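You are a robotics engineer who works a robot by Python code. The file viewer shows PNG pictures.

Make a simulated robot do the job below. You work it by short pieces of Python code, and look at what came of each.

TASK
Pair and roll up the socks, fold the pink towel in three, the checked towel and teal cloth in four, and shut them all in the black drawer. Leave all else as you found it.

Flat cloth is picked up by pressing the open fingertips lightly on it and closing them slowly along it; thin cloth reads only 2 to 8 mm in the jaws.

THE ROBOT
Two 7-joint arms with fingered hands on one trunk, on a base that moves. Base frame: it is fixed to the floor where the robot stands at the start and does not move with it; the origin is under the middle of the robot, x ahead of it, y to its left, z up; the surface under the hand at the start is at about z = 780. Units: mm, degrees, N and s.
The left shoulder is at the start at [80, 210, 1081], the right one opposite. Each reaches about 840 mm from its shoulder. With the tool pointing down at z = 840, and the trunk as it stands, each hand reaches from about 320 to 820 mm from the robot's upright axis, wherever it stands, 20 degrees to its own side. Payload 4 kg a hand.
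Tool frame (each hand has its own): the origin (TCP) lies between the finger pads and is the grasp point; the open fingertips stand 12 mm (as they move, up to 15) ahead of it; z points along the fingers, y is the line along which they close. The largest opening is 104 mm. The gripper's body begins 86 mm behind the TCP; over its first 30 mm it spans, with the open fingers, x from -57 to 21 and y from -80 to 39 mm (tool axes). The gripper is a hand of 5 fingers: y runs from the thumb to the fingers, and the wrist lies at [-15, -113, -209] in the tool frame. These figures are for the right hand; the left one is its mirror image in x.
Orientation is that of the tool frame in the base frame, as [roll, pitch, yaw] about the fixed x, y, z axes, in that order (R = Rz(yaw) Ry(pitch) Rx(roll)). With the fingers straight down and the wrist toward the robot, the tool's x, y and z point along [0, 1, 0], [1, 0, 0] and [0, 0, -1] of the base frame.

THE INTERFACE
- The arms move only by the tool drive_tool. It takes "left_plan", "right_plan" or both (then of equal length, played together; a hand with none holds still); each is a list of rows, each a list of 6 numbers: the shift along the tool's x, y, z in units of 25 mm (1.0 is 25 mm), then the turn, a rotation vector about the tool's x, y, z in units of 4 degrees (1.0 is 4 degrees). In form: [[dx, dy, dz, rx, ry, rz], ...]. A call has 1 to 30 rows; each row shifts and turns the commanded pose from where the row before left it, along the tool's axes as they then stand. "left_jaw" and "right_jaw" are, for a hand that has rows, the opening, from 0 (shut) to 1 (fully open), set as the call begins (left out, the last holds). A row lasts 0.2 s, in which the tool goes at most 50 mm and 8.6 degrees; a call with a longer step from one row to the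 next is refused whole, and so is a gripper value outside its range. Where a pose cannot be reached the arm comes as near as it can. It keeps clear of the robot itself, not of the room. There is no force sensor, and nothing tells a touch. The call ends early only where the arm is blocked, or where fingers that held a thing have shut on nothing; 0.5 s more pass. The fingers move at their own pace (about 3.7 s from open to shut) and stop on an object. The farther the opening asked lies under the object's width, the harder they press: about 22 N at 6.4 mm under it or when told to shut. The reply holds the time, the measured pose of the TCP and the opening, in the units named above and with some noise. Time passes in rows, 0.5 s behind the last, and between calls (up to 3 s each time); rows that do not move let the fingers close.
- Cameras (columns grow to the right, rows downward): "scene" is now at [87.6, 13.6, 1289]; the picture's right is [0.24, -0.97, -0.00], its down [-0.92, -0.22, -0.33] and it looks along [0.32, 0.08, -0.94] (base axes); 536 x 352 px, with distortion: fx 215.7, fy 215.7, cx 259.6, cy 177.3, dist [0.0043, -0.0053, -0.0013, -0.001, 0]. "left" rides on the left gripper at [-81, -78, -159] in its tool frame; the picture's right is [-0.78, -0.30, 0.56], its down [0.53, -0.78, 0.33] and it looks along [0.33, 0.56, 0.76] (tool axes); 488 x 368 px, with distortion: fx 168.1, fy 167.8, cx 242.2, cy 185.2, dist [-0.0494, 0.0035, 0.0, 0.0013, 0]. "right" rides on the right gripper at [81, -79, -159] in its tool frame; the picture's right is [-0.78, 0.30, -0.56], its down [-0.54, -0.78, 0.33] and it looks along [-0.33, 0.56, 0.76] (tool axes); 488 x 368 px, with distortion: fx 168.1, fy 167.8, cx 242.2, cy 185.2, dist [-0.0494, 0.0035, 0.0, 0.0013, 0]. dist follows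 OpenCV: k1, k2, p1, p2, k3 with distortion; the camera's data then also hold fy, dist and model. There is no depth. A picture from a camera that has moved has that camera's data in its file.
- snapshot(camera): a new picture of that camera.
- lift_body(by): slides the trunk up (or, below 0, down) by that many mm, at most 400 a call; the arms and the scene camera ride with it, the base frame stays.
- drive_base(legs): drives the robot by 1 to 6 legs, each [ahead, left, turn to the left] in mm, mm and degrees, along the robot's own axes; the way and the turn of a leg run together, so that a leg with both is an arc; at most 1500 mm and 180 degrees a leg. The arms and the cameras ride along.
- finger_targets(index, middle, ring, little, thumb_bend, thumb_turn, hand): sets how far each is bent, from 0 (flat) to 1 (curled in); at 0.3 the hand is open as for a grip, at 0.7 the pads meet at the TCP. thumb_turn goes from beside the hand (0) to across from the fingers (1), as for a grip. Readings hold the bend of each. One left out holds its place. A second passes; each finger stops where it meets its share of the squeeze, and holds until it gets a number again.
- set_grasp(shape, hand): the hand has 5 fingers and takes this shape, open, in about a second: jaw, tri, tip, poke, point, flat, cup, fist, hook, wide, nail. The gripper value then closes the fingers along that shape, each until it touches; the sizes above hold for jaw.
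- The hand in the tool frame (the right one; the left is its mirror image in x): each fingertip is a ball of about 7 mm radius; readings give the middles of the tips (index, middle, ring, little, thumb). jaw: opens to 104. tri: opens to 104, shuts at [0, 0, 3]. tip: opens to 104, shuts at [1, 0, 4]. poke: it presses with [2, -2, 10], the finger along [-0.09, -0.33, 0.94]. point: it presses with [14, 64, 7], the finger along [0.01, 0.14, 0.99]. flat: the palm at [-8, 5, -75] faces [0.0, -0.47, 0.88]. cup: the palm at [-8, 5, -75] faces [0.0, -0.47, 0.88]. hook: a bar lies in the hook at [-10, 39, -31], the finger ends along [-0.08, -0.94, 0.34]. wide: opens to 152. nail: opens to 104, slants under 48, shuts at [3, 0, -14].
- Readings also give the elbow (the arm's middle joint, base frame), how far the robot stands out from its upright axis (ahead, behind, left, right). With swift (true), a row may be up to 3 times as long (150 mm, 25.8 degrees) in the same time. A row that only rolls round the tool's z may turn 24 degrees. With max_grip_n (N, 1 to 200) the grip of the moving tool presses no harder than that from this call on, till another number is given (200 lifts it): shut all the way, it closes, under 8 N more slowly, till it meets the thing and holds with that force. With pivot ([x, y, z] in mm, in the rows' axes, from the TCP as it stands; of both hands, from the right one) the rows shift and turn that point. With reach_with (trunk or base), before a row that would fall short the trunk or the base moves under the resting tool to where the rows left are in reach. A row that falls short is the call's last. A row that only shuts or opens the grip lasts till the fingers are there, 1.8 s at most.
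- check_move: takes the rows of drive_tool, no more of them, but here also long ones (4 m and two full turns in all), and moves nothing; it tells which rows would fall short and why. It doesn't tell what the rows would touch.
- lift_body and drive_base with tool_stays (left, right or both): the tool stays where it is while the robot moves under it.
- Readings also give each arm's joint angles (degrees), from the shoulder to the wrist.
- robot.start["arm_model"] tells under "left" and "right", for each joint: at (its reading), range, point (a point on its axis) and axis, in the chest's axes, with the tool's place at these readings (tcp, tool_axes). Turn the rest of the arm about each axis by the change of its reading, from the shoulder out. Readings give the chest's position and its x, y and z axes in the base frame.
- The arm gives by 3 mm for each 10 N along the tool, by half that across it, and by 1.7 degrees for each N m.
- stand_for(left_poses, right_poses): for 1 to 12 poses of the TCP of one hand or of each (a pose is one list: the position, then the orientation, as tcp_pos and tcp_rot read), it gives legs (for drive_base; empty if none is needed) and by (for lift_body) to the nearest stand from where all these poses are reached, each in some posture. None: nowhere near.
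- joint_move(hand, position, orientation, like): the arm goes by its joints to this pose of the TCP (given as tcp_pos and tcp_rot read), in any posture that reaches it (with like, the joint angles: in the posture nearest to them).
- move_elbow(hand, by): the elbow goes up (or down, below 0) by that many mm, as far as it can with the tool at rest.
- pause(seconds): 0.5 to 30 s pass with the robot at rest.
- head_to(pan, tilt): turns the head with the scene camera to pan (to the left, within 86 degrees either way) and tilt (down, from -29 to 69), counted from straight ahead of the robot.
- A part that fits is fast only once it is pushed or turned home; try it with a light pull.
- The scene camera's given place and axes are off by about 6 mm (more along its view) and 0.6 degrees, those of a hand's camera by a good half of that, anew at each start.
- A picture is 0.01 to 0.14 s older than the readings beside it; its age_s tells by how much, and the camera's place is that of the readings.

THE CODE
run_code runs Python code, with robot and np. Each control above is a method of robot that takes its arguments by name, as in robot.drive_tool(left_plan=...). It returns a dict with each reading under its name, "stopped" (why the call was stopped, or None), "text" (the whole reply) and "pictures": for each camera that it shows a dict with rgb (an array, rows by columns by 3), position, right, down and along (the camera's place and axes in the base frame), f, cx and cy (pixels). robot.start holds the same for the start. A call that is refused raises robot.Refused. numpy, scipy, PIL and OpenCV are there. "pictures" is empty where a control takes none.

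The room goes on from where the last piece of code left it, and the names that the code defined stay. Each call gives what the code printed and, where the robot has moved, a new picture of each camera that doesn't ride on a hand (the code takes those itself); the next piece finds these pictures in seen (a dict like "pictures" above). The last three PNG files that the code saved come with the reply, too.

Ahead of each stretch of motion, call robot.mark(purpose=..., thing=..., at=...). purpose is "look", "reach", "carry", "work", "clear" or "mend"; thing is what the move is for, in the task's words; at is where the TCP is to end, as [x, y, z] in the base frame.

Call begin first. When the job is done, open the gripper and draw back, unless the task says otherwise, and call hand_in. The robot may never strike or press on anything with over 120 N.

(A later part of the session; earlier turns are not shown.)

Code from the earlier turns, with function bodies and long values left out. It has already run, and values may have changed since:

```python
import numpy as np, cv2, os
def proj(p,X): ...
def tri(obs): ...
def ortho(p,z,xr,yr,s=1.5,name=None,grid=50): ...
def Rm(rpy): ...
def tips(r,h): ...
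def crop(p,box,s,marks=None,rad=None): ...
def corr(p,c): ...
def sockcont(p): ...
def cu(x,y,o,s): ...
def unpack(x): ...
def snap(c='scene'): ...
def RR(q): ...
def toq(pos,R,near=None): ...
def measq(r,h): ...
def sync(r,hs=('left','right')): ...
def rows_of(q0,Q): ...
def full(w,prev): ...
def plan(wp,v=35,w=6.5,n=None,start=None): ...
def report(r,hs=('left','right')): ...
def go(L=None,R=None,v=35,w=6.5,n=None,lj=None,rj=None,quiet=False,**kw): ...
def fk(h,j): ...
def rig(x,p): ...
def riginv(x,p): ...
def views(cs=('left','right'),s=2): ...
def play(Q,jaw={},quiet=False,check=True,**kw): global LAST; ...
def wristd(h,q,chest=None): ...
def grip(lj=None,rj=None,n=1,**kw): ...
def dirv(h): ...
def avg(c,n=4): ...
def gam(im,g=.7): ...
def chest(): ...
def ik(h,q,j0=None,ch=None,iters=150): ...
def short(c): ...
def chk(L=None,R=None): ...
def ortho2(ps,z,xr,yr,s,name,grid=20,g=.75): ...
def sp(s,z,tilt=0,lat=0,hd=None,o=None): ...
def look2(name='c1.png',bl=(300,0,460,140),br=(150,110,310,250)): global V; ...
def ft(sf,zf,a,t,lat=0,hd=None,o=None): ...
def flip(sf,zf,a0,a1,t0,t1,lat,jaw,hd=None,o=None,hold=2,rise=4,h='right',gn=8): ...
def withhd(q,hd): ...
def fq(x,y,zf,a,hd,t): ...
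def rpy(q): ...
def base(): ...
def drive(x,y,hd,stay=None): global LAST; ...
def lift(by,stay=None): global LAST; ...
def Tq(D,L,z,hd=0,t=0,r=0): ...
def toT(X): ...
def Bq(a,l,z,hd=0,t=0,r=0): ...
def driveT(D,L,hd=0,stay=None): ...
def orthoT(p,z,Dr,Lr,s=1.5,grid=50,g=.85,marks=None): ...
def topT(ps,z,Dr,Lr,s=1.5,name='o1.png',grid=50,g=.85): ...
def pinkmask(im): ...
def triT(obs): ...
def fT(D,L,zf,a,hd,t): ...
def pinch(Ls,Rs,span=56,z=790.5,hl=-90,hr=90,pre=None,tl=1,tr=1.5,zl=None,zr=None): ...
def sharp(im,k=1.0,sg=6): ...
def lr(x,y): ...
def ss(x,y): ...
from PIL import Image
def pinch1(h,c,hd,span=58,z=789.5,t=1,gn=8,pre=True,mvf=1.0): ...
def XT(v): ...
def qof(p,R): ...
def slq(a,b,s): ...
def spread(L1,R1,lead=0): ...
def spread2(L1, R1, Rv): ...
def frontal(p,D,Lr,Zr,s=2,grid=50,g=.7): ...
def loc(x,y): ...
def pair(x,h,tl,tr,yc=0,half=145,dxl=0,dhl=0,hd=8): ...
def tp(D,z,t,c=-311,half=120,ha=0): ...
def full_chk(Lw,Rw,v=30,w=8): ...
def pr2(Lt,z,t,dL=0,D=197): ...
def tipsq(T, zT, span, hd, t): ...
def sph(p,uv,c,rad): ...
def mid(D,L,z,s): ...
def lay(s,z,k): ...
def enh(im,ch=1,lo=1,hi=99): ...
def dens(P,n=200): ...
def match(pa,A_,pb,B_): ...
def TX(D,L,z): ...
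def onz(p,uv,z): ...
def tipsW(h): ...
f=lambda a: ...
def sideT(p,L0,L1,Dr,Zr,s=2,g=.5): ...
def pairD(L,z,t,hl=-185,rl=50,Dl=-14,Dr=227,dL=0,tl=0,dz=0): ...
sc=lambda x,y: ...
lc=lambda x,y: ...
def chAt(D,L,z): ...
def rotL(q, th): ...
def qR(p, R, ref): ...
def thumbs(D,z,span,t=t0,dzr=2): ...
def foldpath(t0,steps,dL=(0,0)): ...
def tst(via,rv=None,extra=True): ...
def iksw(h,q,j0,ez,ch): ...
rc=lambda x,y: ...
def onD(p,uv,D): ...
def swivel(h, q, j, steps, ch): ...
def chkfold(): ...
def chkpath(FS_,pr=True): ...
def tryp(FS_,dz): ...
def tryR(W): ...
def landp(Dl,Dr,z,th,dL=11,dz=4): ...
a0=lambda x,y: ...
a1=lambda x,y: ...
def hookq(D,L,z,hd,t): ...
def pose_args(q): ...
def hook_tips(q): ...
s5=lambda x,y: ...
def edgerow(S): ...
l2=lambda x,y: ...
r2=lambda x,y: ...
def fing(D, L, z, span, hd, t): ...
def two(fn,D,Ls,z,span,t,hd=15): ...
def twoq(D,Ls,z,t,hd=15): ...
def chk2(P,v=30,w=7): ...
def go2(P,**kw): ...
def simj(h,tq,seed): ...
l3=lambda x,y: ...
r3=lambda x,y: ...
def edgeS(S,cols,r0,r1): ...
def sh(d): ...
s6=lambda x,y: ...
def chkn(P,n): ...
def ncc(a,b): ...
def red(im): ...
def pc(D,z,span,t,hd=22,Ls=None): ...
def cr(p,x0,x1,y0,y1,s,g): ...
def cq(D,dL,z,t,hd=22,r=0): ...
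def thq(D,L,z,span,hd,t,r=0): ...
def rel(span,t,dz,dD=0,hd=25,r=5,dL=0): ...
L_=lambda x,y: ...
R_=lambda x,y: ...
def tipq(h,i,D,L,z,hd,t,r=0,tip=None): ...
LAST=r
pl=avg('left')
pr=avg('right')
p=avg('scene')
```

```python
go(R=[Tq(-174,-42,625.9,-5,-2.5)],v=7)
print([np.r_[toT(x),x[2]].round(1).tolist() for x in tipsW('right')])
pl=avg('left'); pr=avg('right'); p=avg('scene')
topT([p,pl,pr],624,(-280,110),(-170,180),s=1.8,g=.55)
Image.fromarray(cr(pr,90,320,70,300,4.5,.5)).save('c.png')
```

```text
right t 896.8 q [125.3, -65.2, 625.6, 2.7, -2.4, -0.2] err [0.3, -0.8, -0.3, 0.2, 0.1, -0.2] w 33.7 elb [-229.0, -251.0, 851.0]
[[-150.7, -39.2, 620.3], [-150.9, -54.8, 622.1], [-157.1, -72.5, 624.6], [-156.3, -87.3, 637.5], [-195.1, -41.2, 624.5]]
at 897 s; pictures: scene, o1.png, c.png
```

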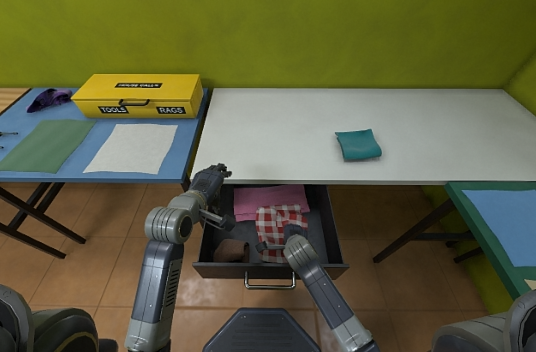

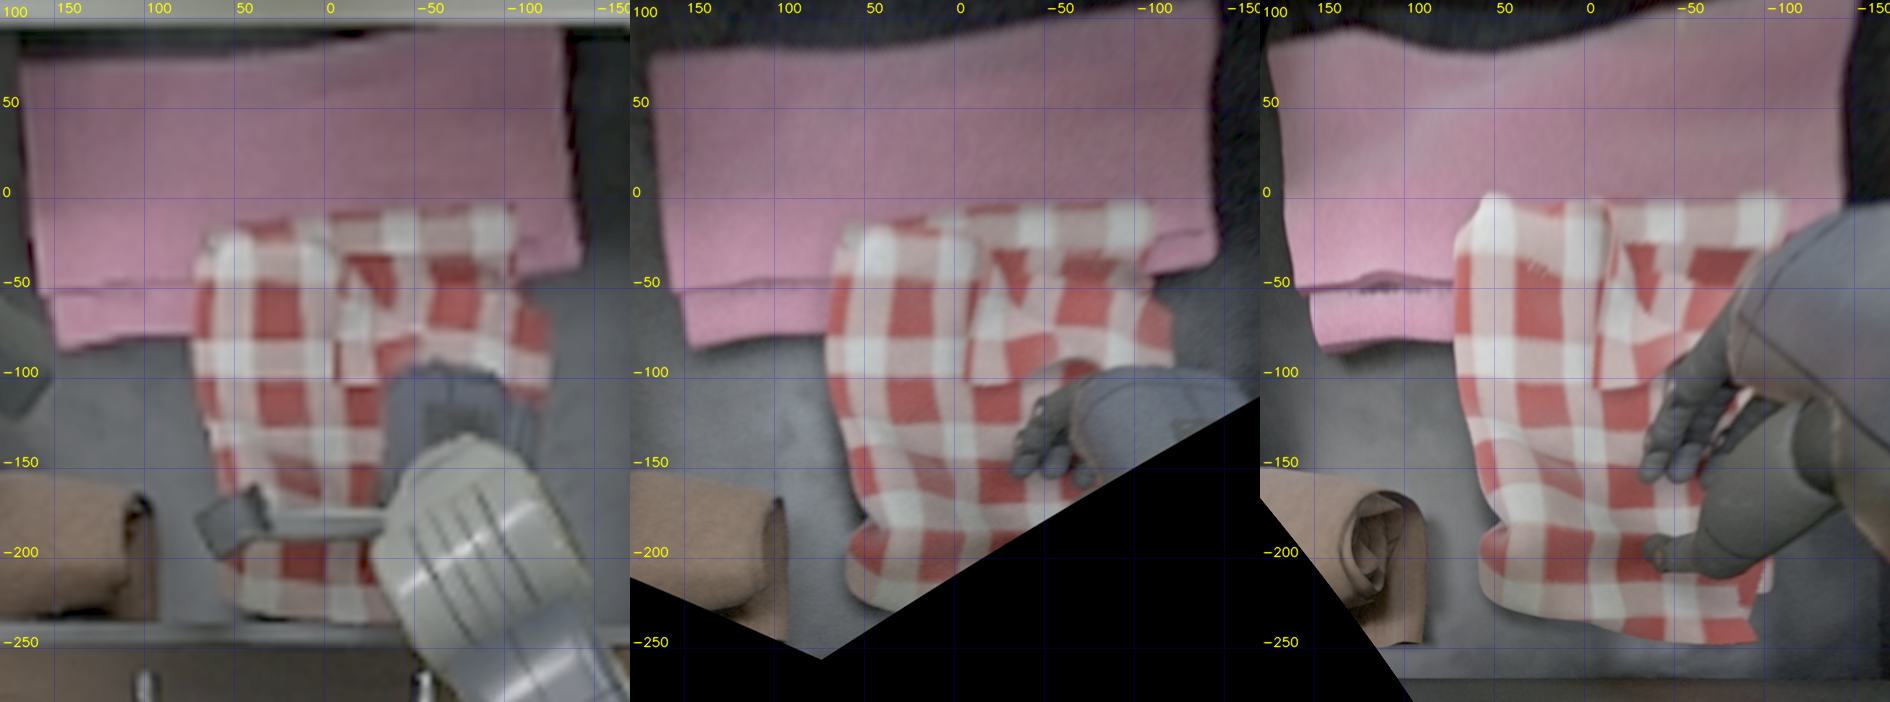

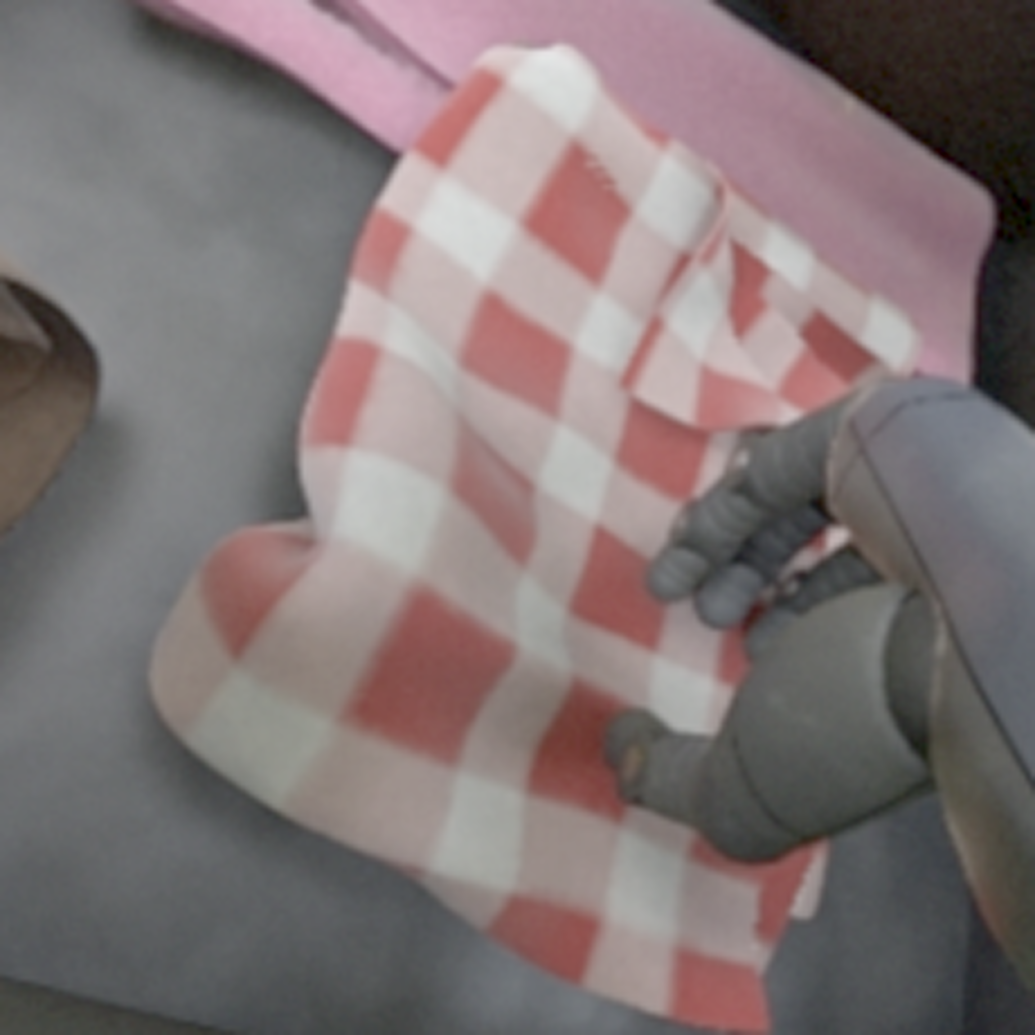

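```python
robot.mark(purpose='mend',thing='checked towel',at=Tq(-60,-115,630,0,14)[:3].tolist())
go(R=[Tq(-171,-44,645,-5,-2),Tq(-140,-62,672,-3,4)],v=[9,16],quiet=True)
r=robot.finger_targets(index=0.05,middle=0.05,ring=0.05,little=0.05,hand='right'); LAST=r
go(R=[Tq(-80,-100,665,0,12,-10)],v=12)
print(LAST['right_fingertips'],LAST['right_bend'])
print([np.r_[toT(x),x[2]].round(1).tolist() for x in tipsW('right')])
pl=avg('left'); pr=avg('right'); p=avg('scene')
topT([p,pl,pr],616,(-200,40),(-190,30),s=2.8,g=.55)
Image.fromarray(cr(pr,90,320,100,330,4.5,.5)).save('c.png')
```

```text
right t 901.3 q [227.0, -110.3, 664.2, 7.8, 12.0, -10.3] err [1.3, -0.7, -0.8, 0.3, 0.0, -0.3] w 107.6 elb [-201.0, -239.0, 846.0]
[[9.7, 92.5, -18.7], [-10.5, 99.9, -13.4], [-30.7, 92.6, -18.2], [-50.7, 72.7, -31.5], [-0.1, -29.3, 3.4]] [0.04, 0.05, 0.05, 0.05, 0.59, 1.0]
[[8.1, -87.6, 699.7], [15.8, -108.4, 699.7], [7.0, -127.4, 706.4], [-15.9, -144.8, 718.5], [-106.8, -101.7, 654.8]]
at 901 s; pictures: scene, o1.png, c.png
```

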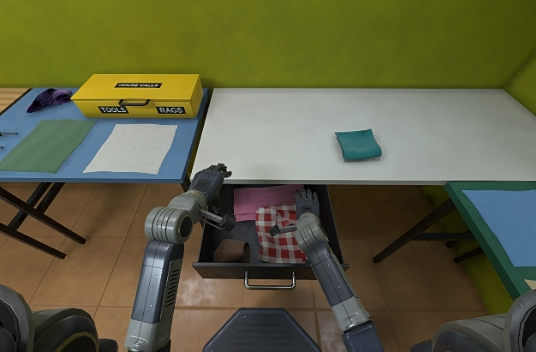

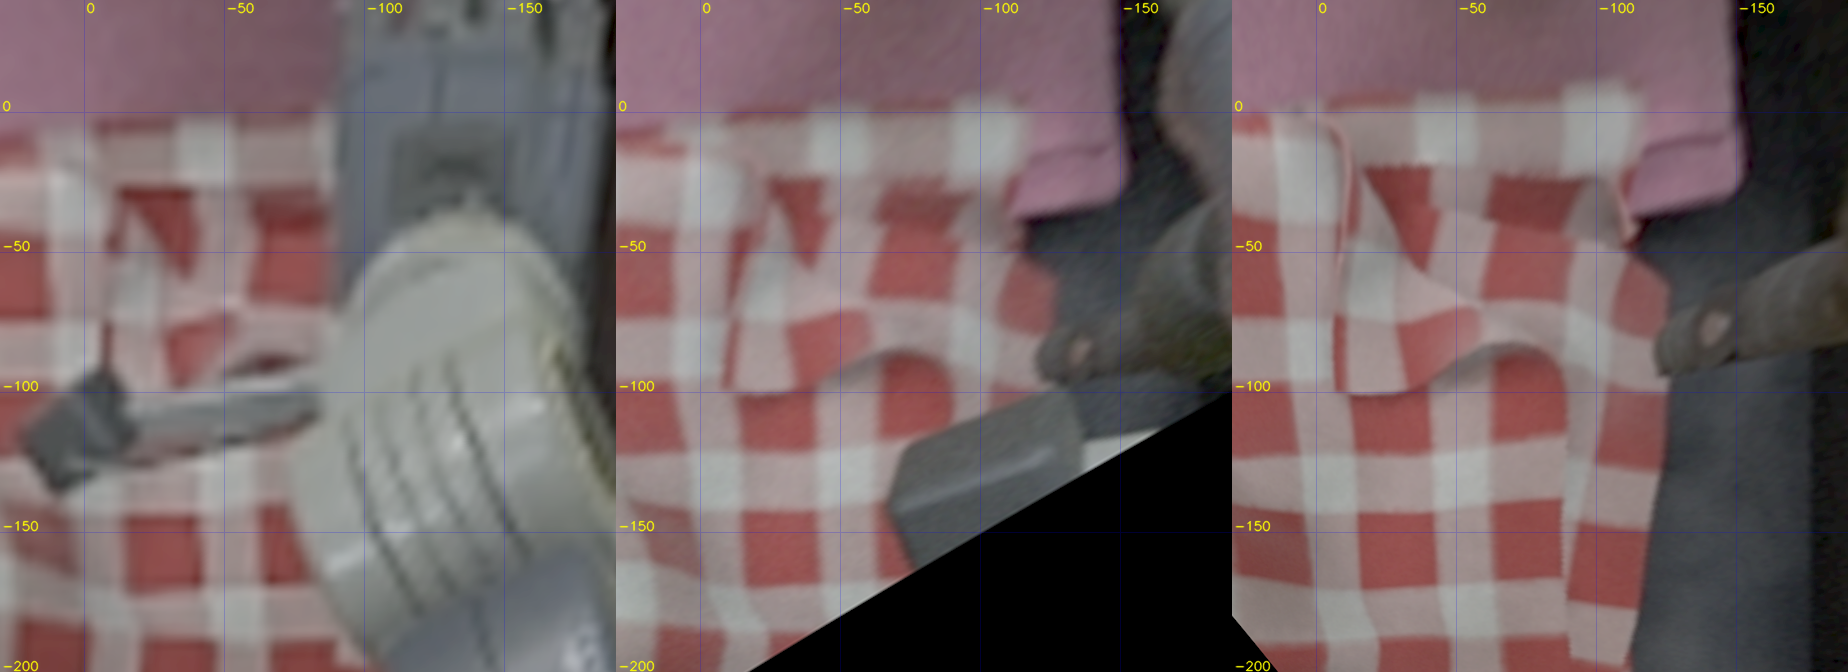

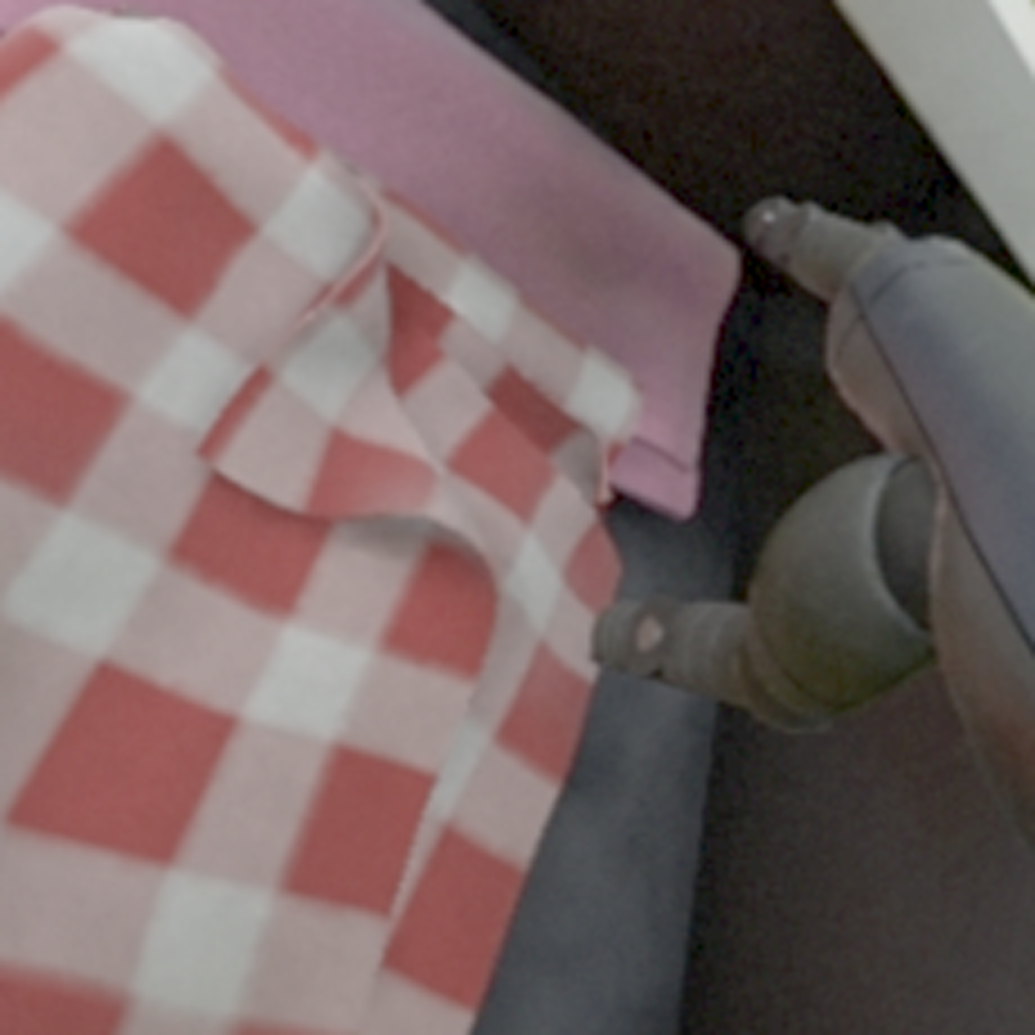

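```python
th=[-0.1,-29.3,3.4]
go(R=[tipq('right',4,-80,-120,634,0,15,-13,tip=th),tipq('right',4,-77,-122,618.6,0,15,-13,tip=th)],v=[11,5])
print([np.r_[toT(x),x[2]].round(1).tolist() for x in tipsW('right')])
pr=avg('right'); Image.fromarray(cr(pr,170,290,170,290,8,.5)).save('c.png')
```

```text
right t 903.0 q [259.6, -126.1, 630.1, 7.7, 14.8, -13.0] err [0.9, 0.5, 0.7, 0.2, -0.2, -0.0] w 109.2 elb [-181.0, -233.0, 845.0]
[[36.7, -104.7, 671.0], [44.1, -127.7, 670.6], [34.7, -146.3, 677.6], [13.3, -163.9, 691.9], [-76.1, -121.7, 619.4]]
at 903 s; pictures: scene, c.png
```

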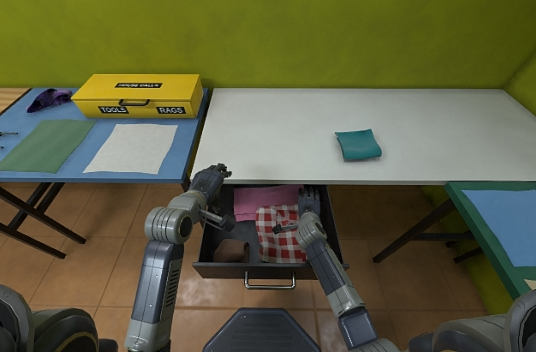

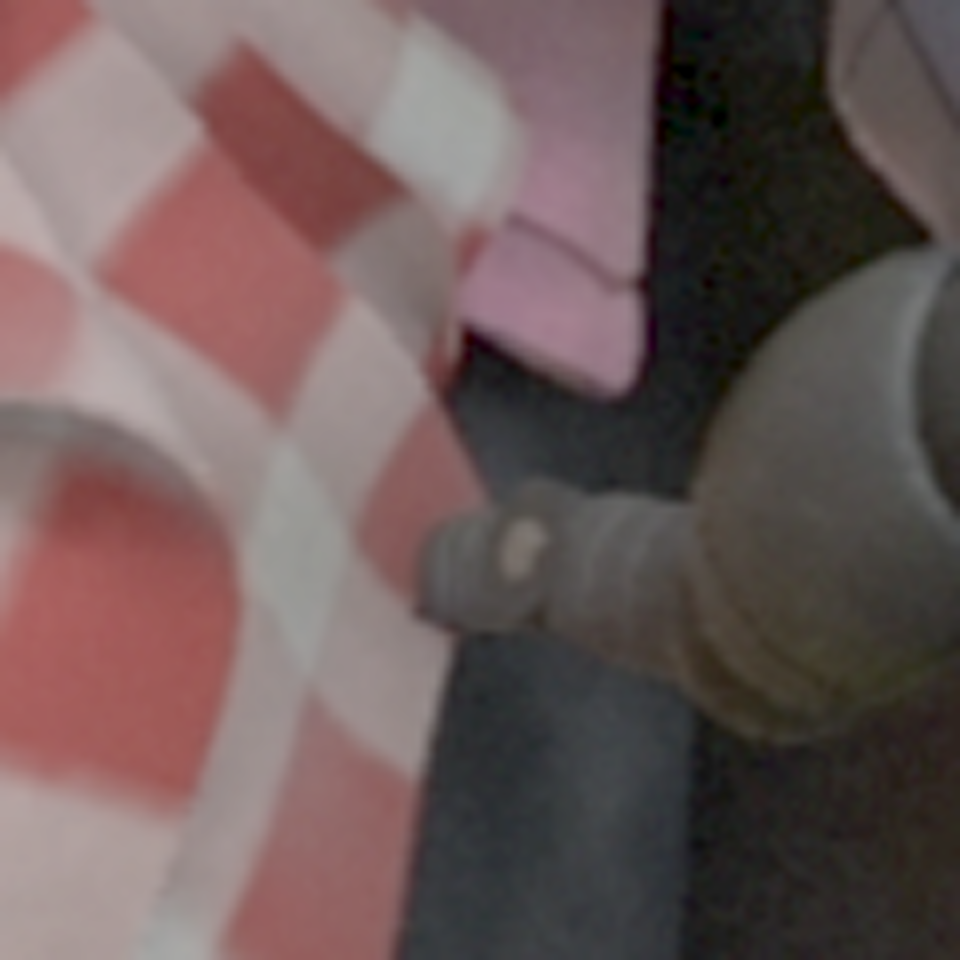

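```python
go(R=[tipq('right',4,-49,-119,619.0,0,18,-13,tip=th)],v=4.5)
print([np.r_[toT(x),x[2]].round(1).tolist() for x in tipsW('right')])
pl=avg('left'); pr=avg('right'); p=avg('scene')
topT([p,pl,pr],616,(-270,40),(-190,90),s=2.2,g=.55)
Image.fromarray(cr(pr,90,320,100,330,4.5,.5)).save('c.png')
```

```text
right t 905.0 q [285.6, -119.6, 631.4, 7.7, 17.8, -13.0] err [0.1, 0.4, 0.2, 0.2, -0.2, -0.0] w 108.9 elb [-161.0, -229.0, 845.0]
[[61.1, -101.6, 676.6], [68.5, -124.6, 676.6], [58.8, -143.2, 683.1], [36.7, -160.8, 696.2], [-49.2, -119.6, 620.3]]
at 905 s; pictures: scene, o1.png, c.png
```

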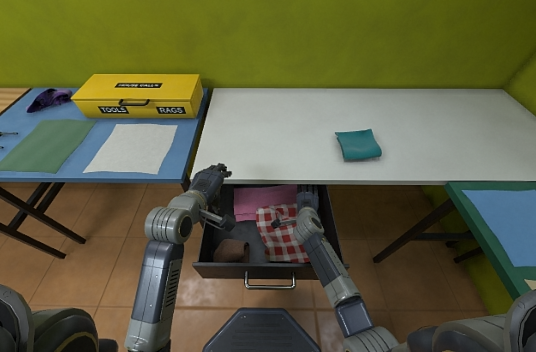

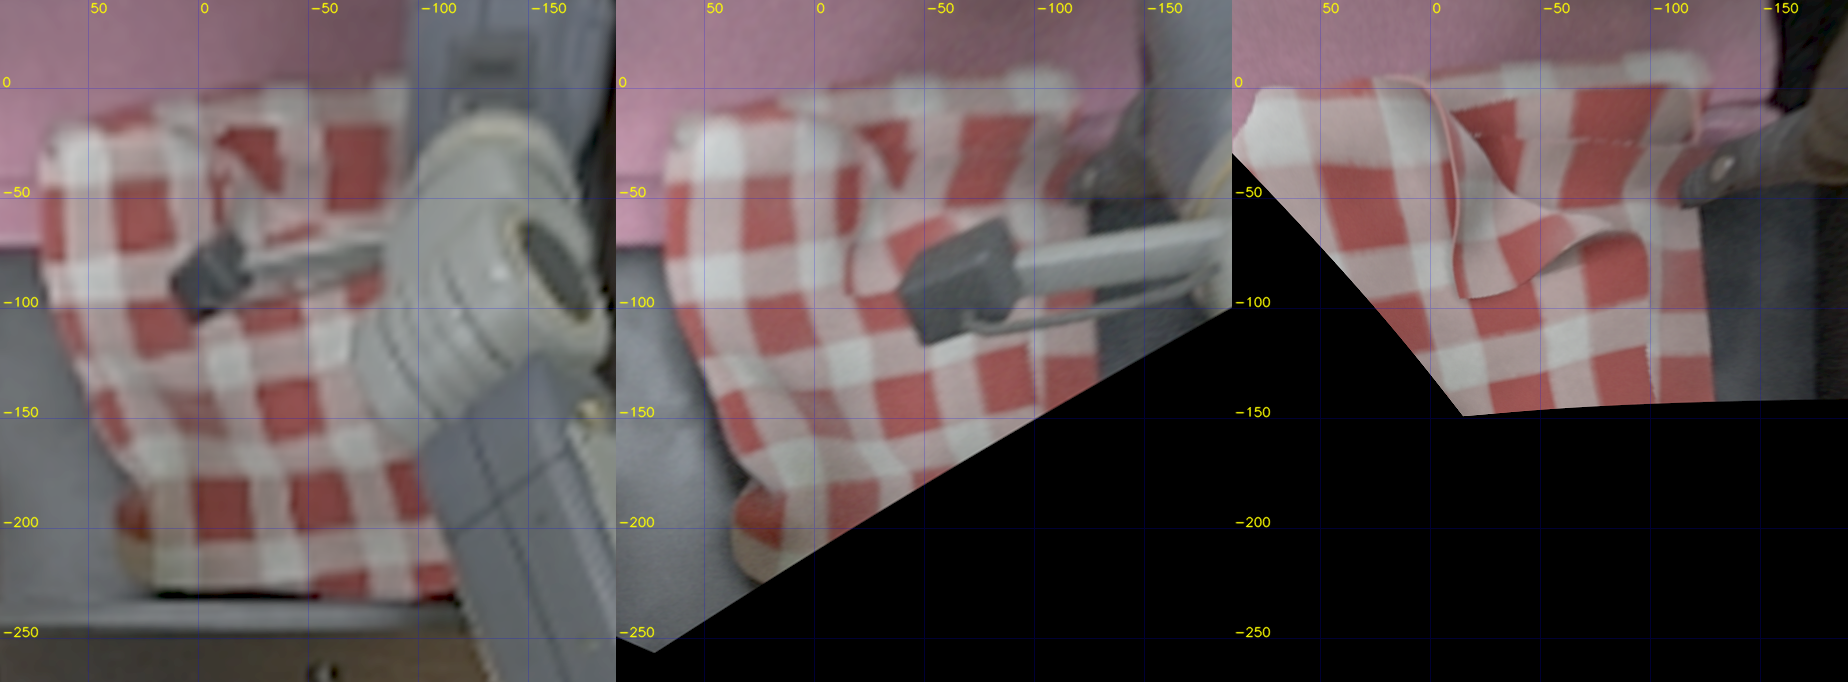

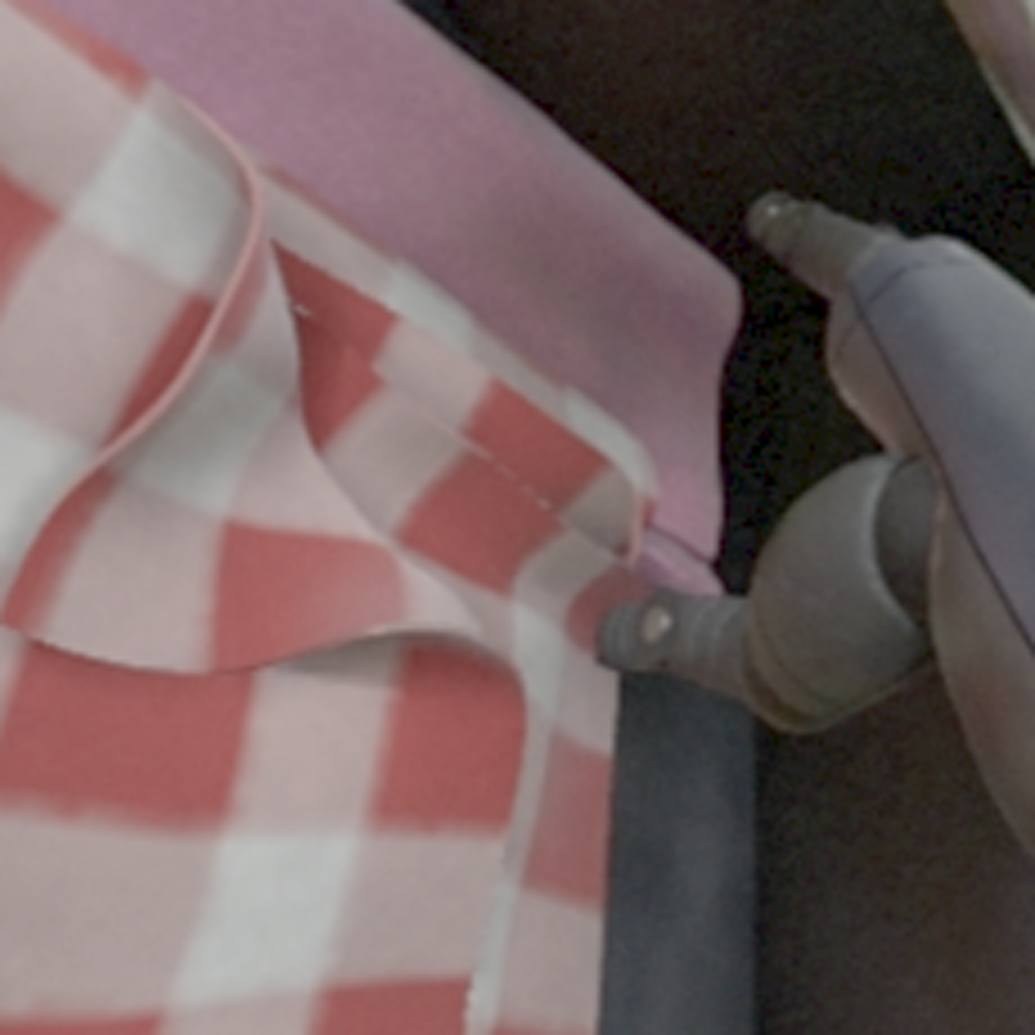

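```python
Pq=[tipq('right',4,-52,-118,642,0,18,-12,tip=th),tipq('right',4,-90,-70,662,-4,15,-6,tip=th),tipq('right',4,-118,-5,650,-10,11,0,tip=th),tipq('right',4,-113,1,627,-12,10,0,tip=th),
    tipq('right',4,-86,-26,627,-12,13,0,tip=th),tipq('right',4,-66,-48,632,-12,16,0,tip=th)]
print([np.r_[toT(q[:3]),q[2]].round() for q in Pq])
go(R=Pq,v=[9,20,20,9,7,7])
print([np.r_[toT(x),x[2]].round(1).tolist() for x in tipsW('right')])
pl=avg('left'); pr=avg('right')
Image.fromarray(np.hstack([cr(pr,110,300,115,320,5,.5),cr(pl,300,488,120,325,5,.5)])).save('c.png')
```

```text
[array([ -25., -117.,  654.]), array([-63., -71., 673.]), array([-90., -10., 659.]), array([-85.,  -5., 635.]), array([-59., -32., 637.]), array([-39., -54., 643.])]
right t 909.8 q [260.1, -58.5, 641.7, -4.3, 15.8, -0.2] err [0.1, -0.3, -1.6, 0.2, -0.2, -0.2] w 109.2 elb [-156.0, -228.0, 845.0]
[[45.1, -59.8, 687.0], [49.1, -83.0, 681.8], [36.8, -101.1, 684.5], [12.3, -117.8, 694.2], [-65.8, -48.5, 630.9]]
at 910 s; pictures: scene, c.png
```

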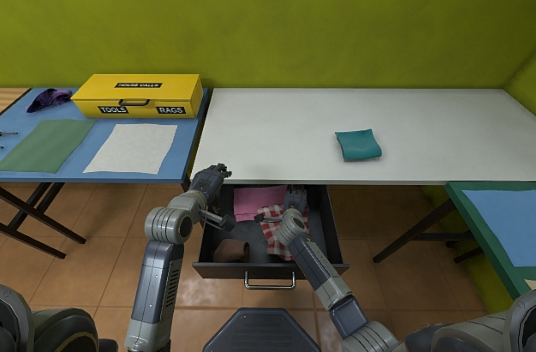

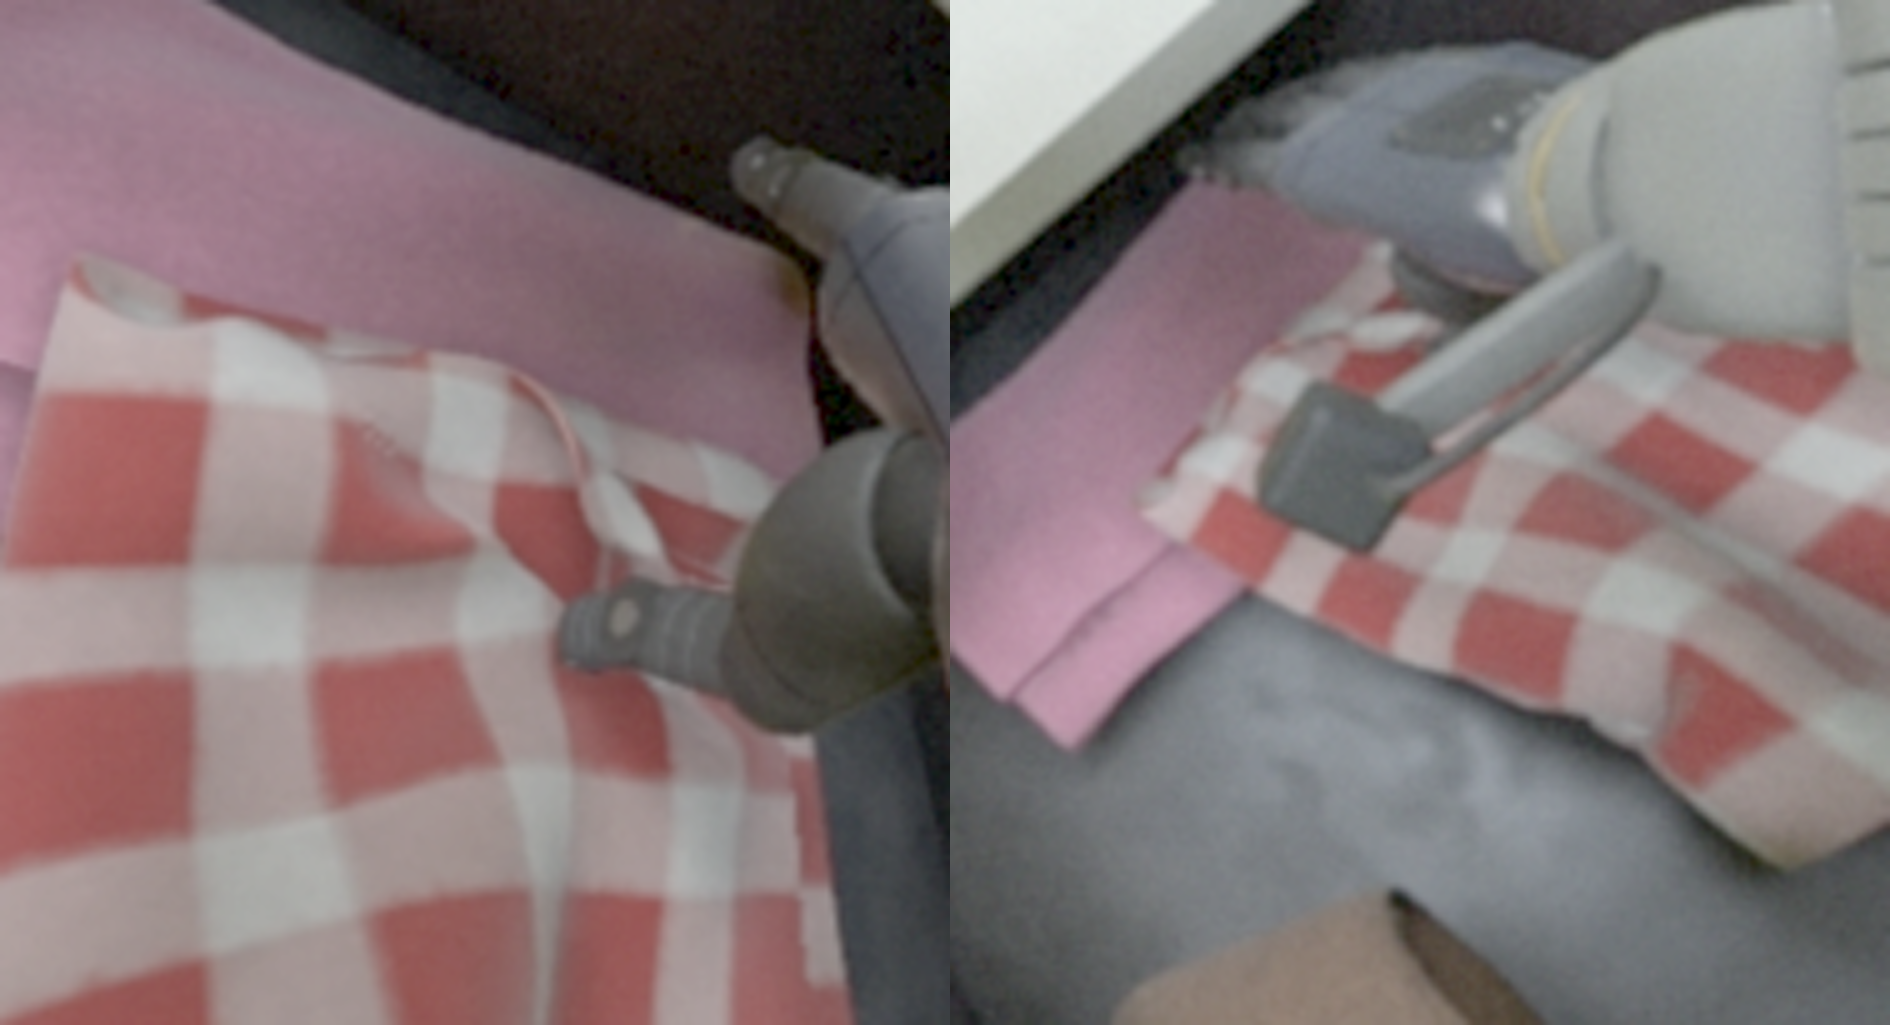

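```python
p=avg('scene'); topT([p,pl,pr],622,(-270,50),(-180,100),s=2.2,g=.55)
Image.fromarray(cr(pr,170,290,170,290,8,.5)).save('c.png')
```

```text
at 910 s; pictures: o1.png, c.png
```

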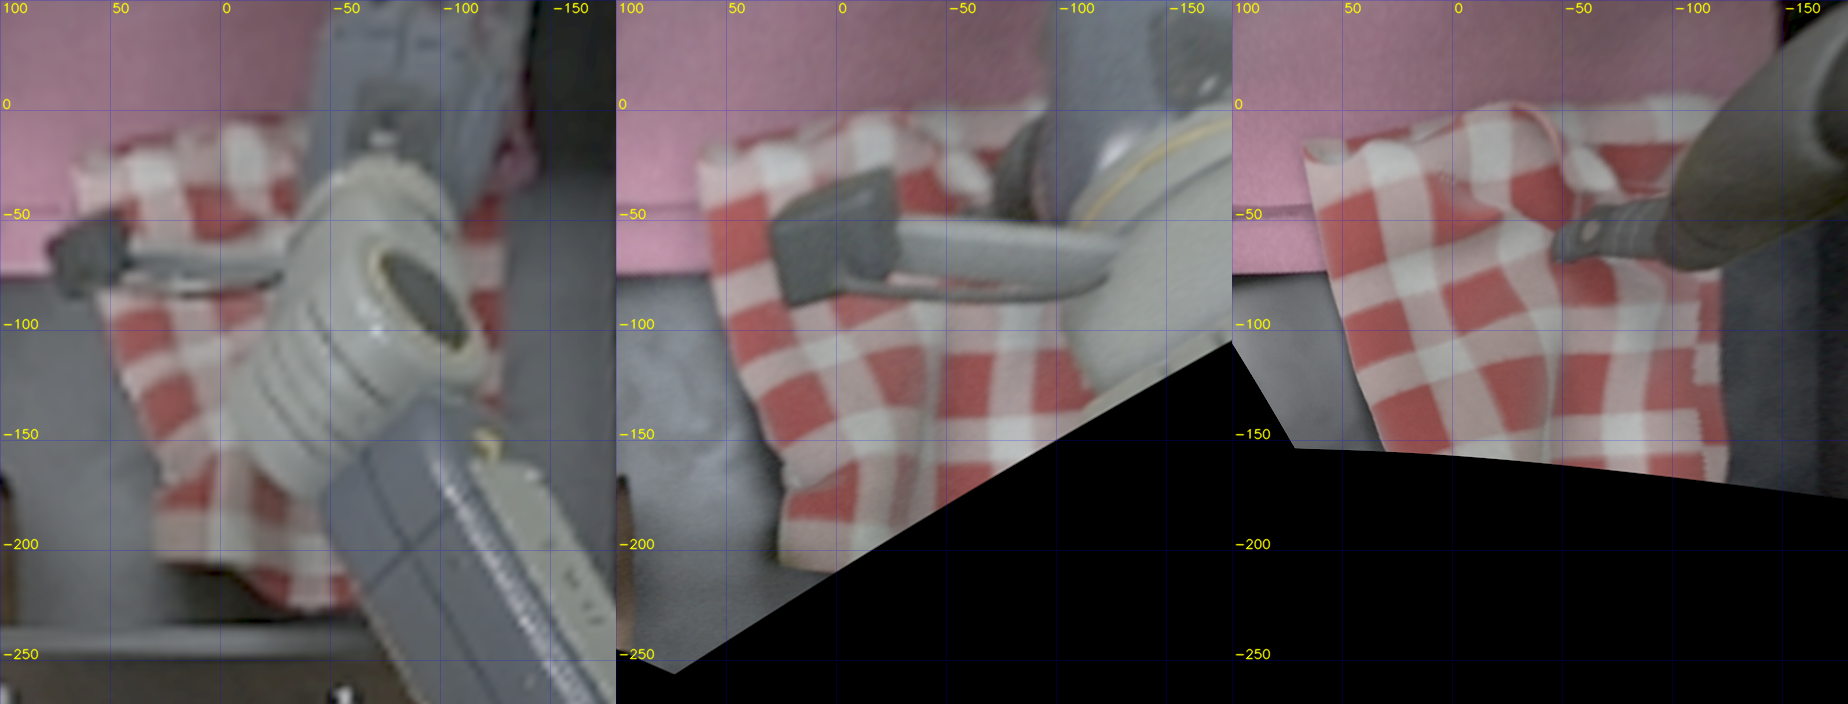

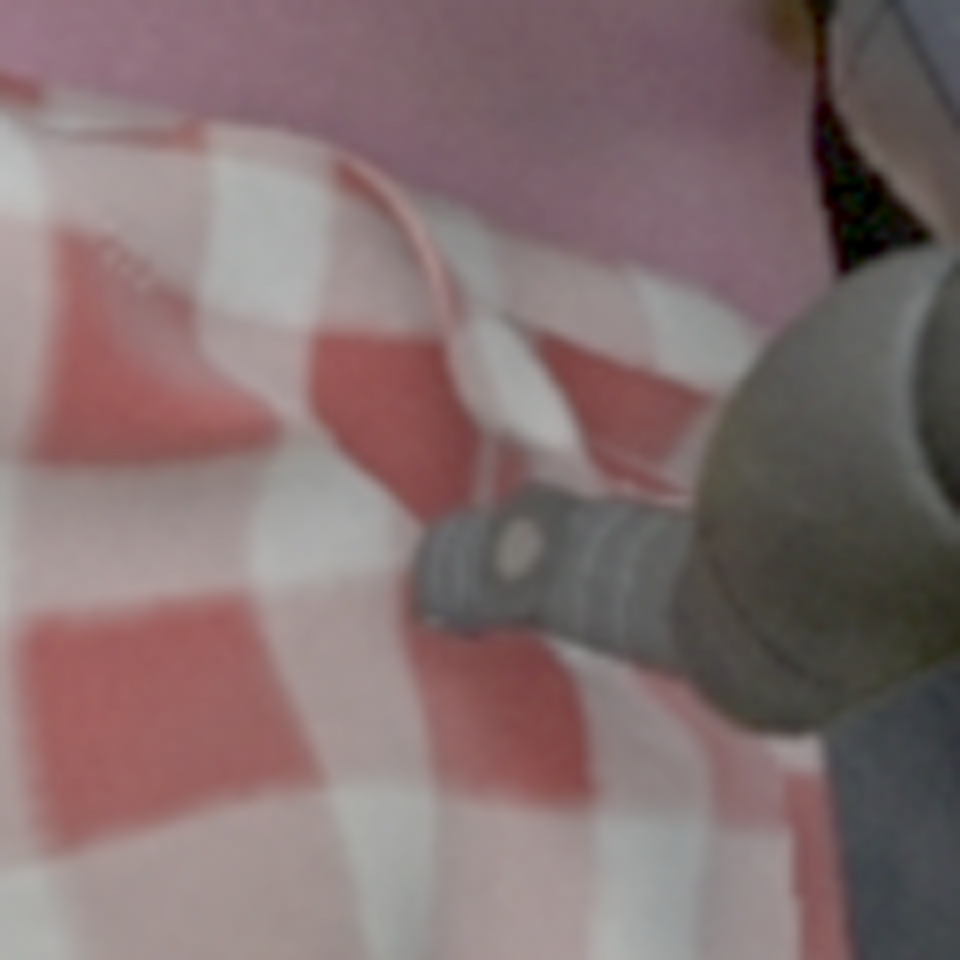

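```python
Pq=[tipq('right',4,-56,-60,640,-10,18,-3,tip=th),tipq('right',4,-42,-80,642,-6,21,-7,tip=th),tipq('right',4,-38,-96,643,-2,22,-10,tip=th)]
print([np.r_[toT(q[:3]),q[2]].round() for q in Pq])
go(R=Pq,v=7)
print([np.r_[toT(x),x[2]].round(1).tolist() for x in tipsW('right')])
pl=avg('left'); pr=avg('right')
Image.fromarray(np.hstack([cr(pr,110,300,115,320,5,.5),cr(pl,300,488,120,325,5,.5)])).save('c.png')
```

```text
[array([-30., -64., 652.]), array([-16., -82., 656.]), array([-12., -96., 657.])]
right t 911.8 q [292.7, -96.9, 655.4, 5.7, 21.9, -10.1] err [0.1, 0.1, -1.7, 0.2, -0.1, -0.1] w 109.2 elb [-158.0, -229.0, 845.0]
[[67.9, -83.8, 707.2], [74.8, -106.9, 706.6], [64.4, -125.6, 711.6], [41.1, -143.3, 722.2], [-37.8, -96.1, 641.9]]
at 912 s; pictures: scene, c.png
```

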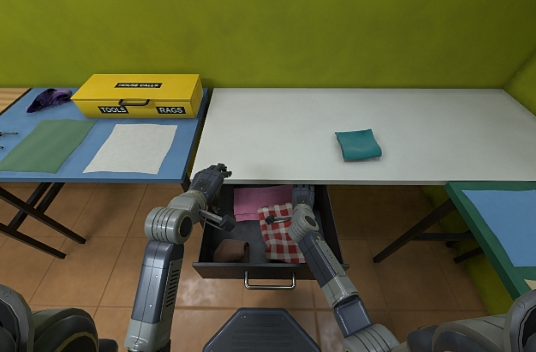

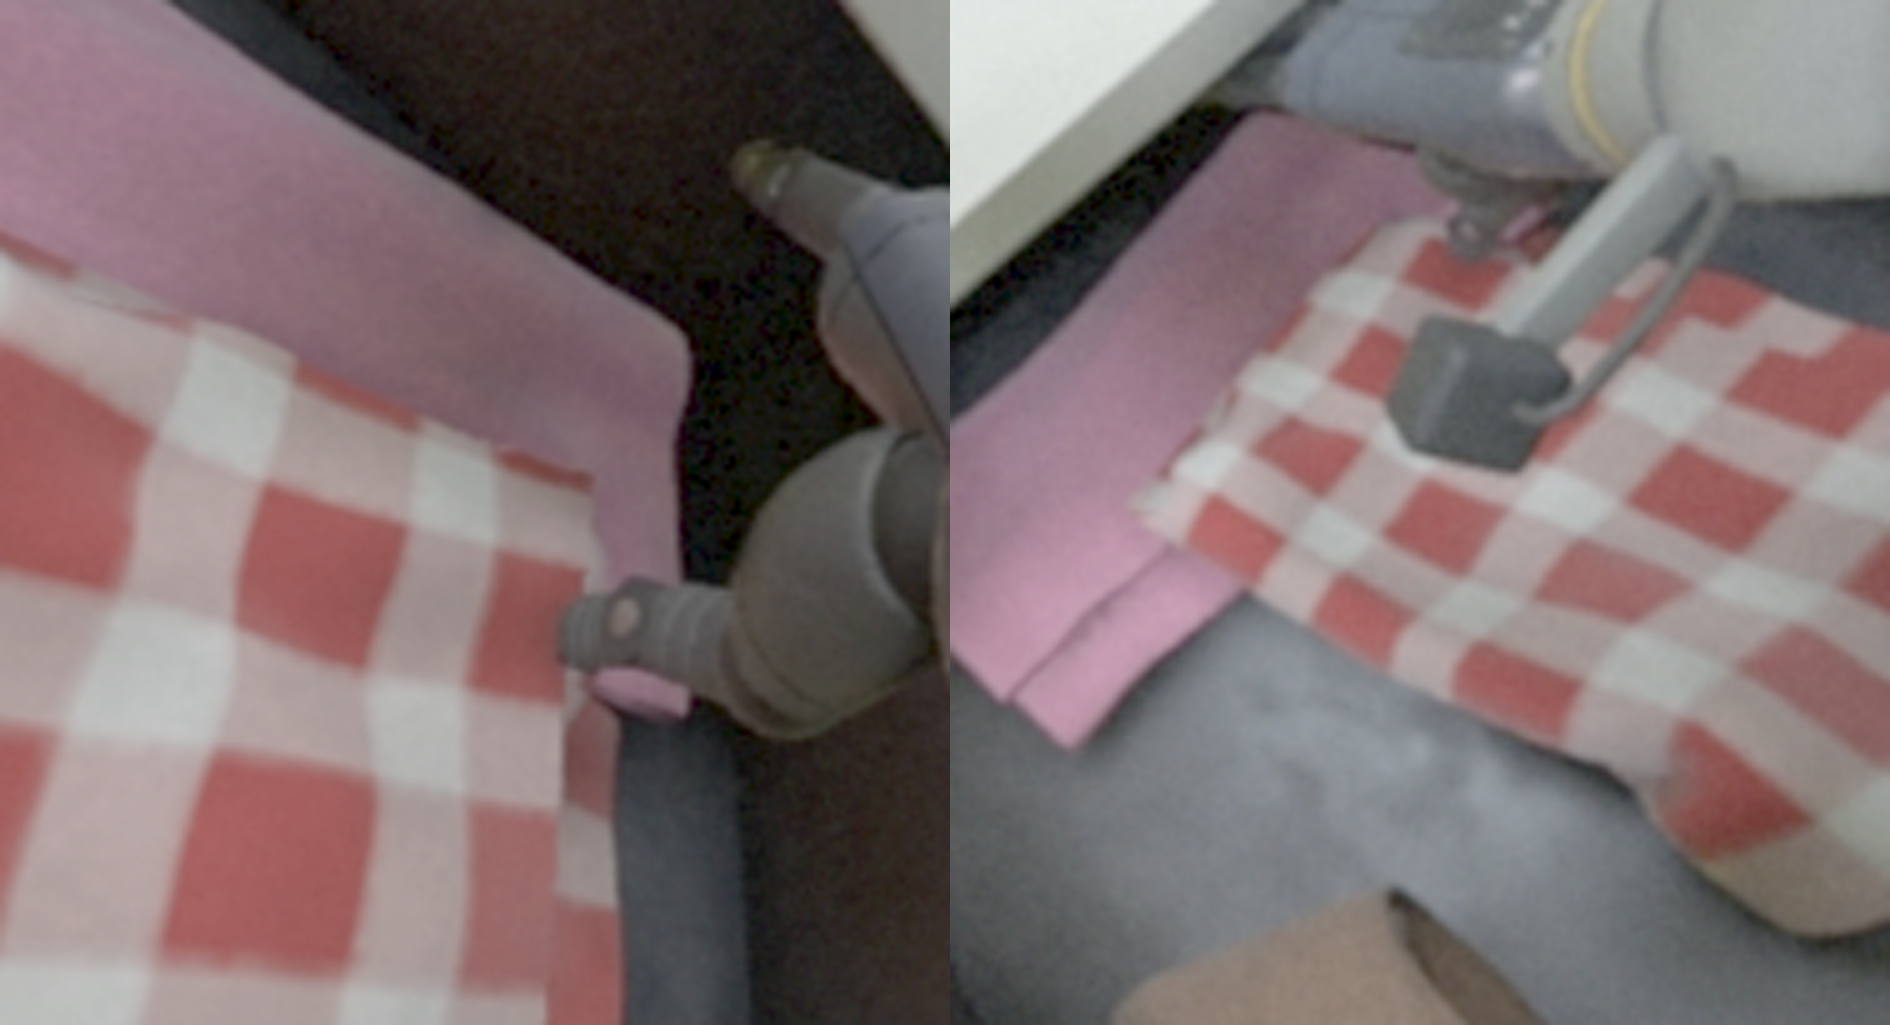

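```python
PR=[Tq(-40,-95,674,-1,20,-8),Tq(-92,-92,725,0,16,-4),Tq(-105,-100,800,3,13,0),Tq(-70,-190,872,6,8,0),Tq(70,-315,880,8,3,0)]
robot.mark(purpose='reach',thing='teal cloth',at=fing(160,-325,797,118,8,0)[:3].tolist())
go(R=PR,v=[14,22,30,35,35],w=6,rj=1.0)
print(LAST['right_fingertips'],LAST['right_joint angles'])
pl=avg('left'); pr=avg('right'); p=avg('scene')
topT([p,pl],622,(-280,120),(-190,235),s=2.1,g=.55)
Image.fromarray(np.hstack([orthoT(x,795,(50,290),(-440,-220),2.8,50,.7) for x in (p,pl,pr)])).save('c.png')
V=views()
```

```text
right t 916.0 q [403.4, -303.4, 879.7, 15.6, 2.7, -0.2] err [0.9, -0.2, -0.3, 0.1, -0.3, -0.2] w 101.3 elb [37.0, -275.0, 934.0]
[[6.6, 59.0, 3.3], [-10.7, 58.7, 4.1], [-28.0, 60.6, -1.0], [-42.9, 55.4, -17.6], [0.0, -59.2, 2.0]] [20.7, 49.0, 3.1, 67.4, 17.3, -81.5, -28.8]
at 916 s; pictures: scene, o1.png, c.png, hands.png
```

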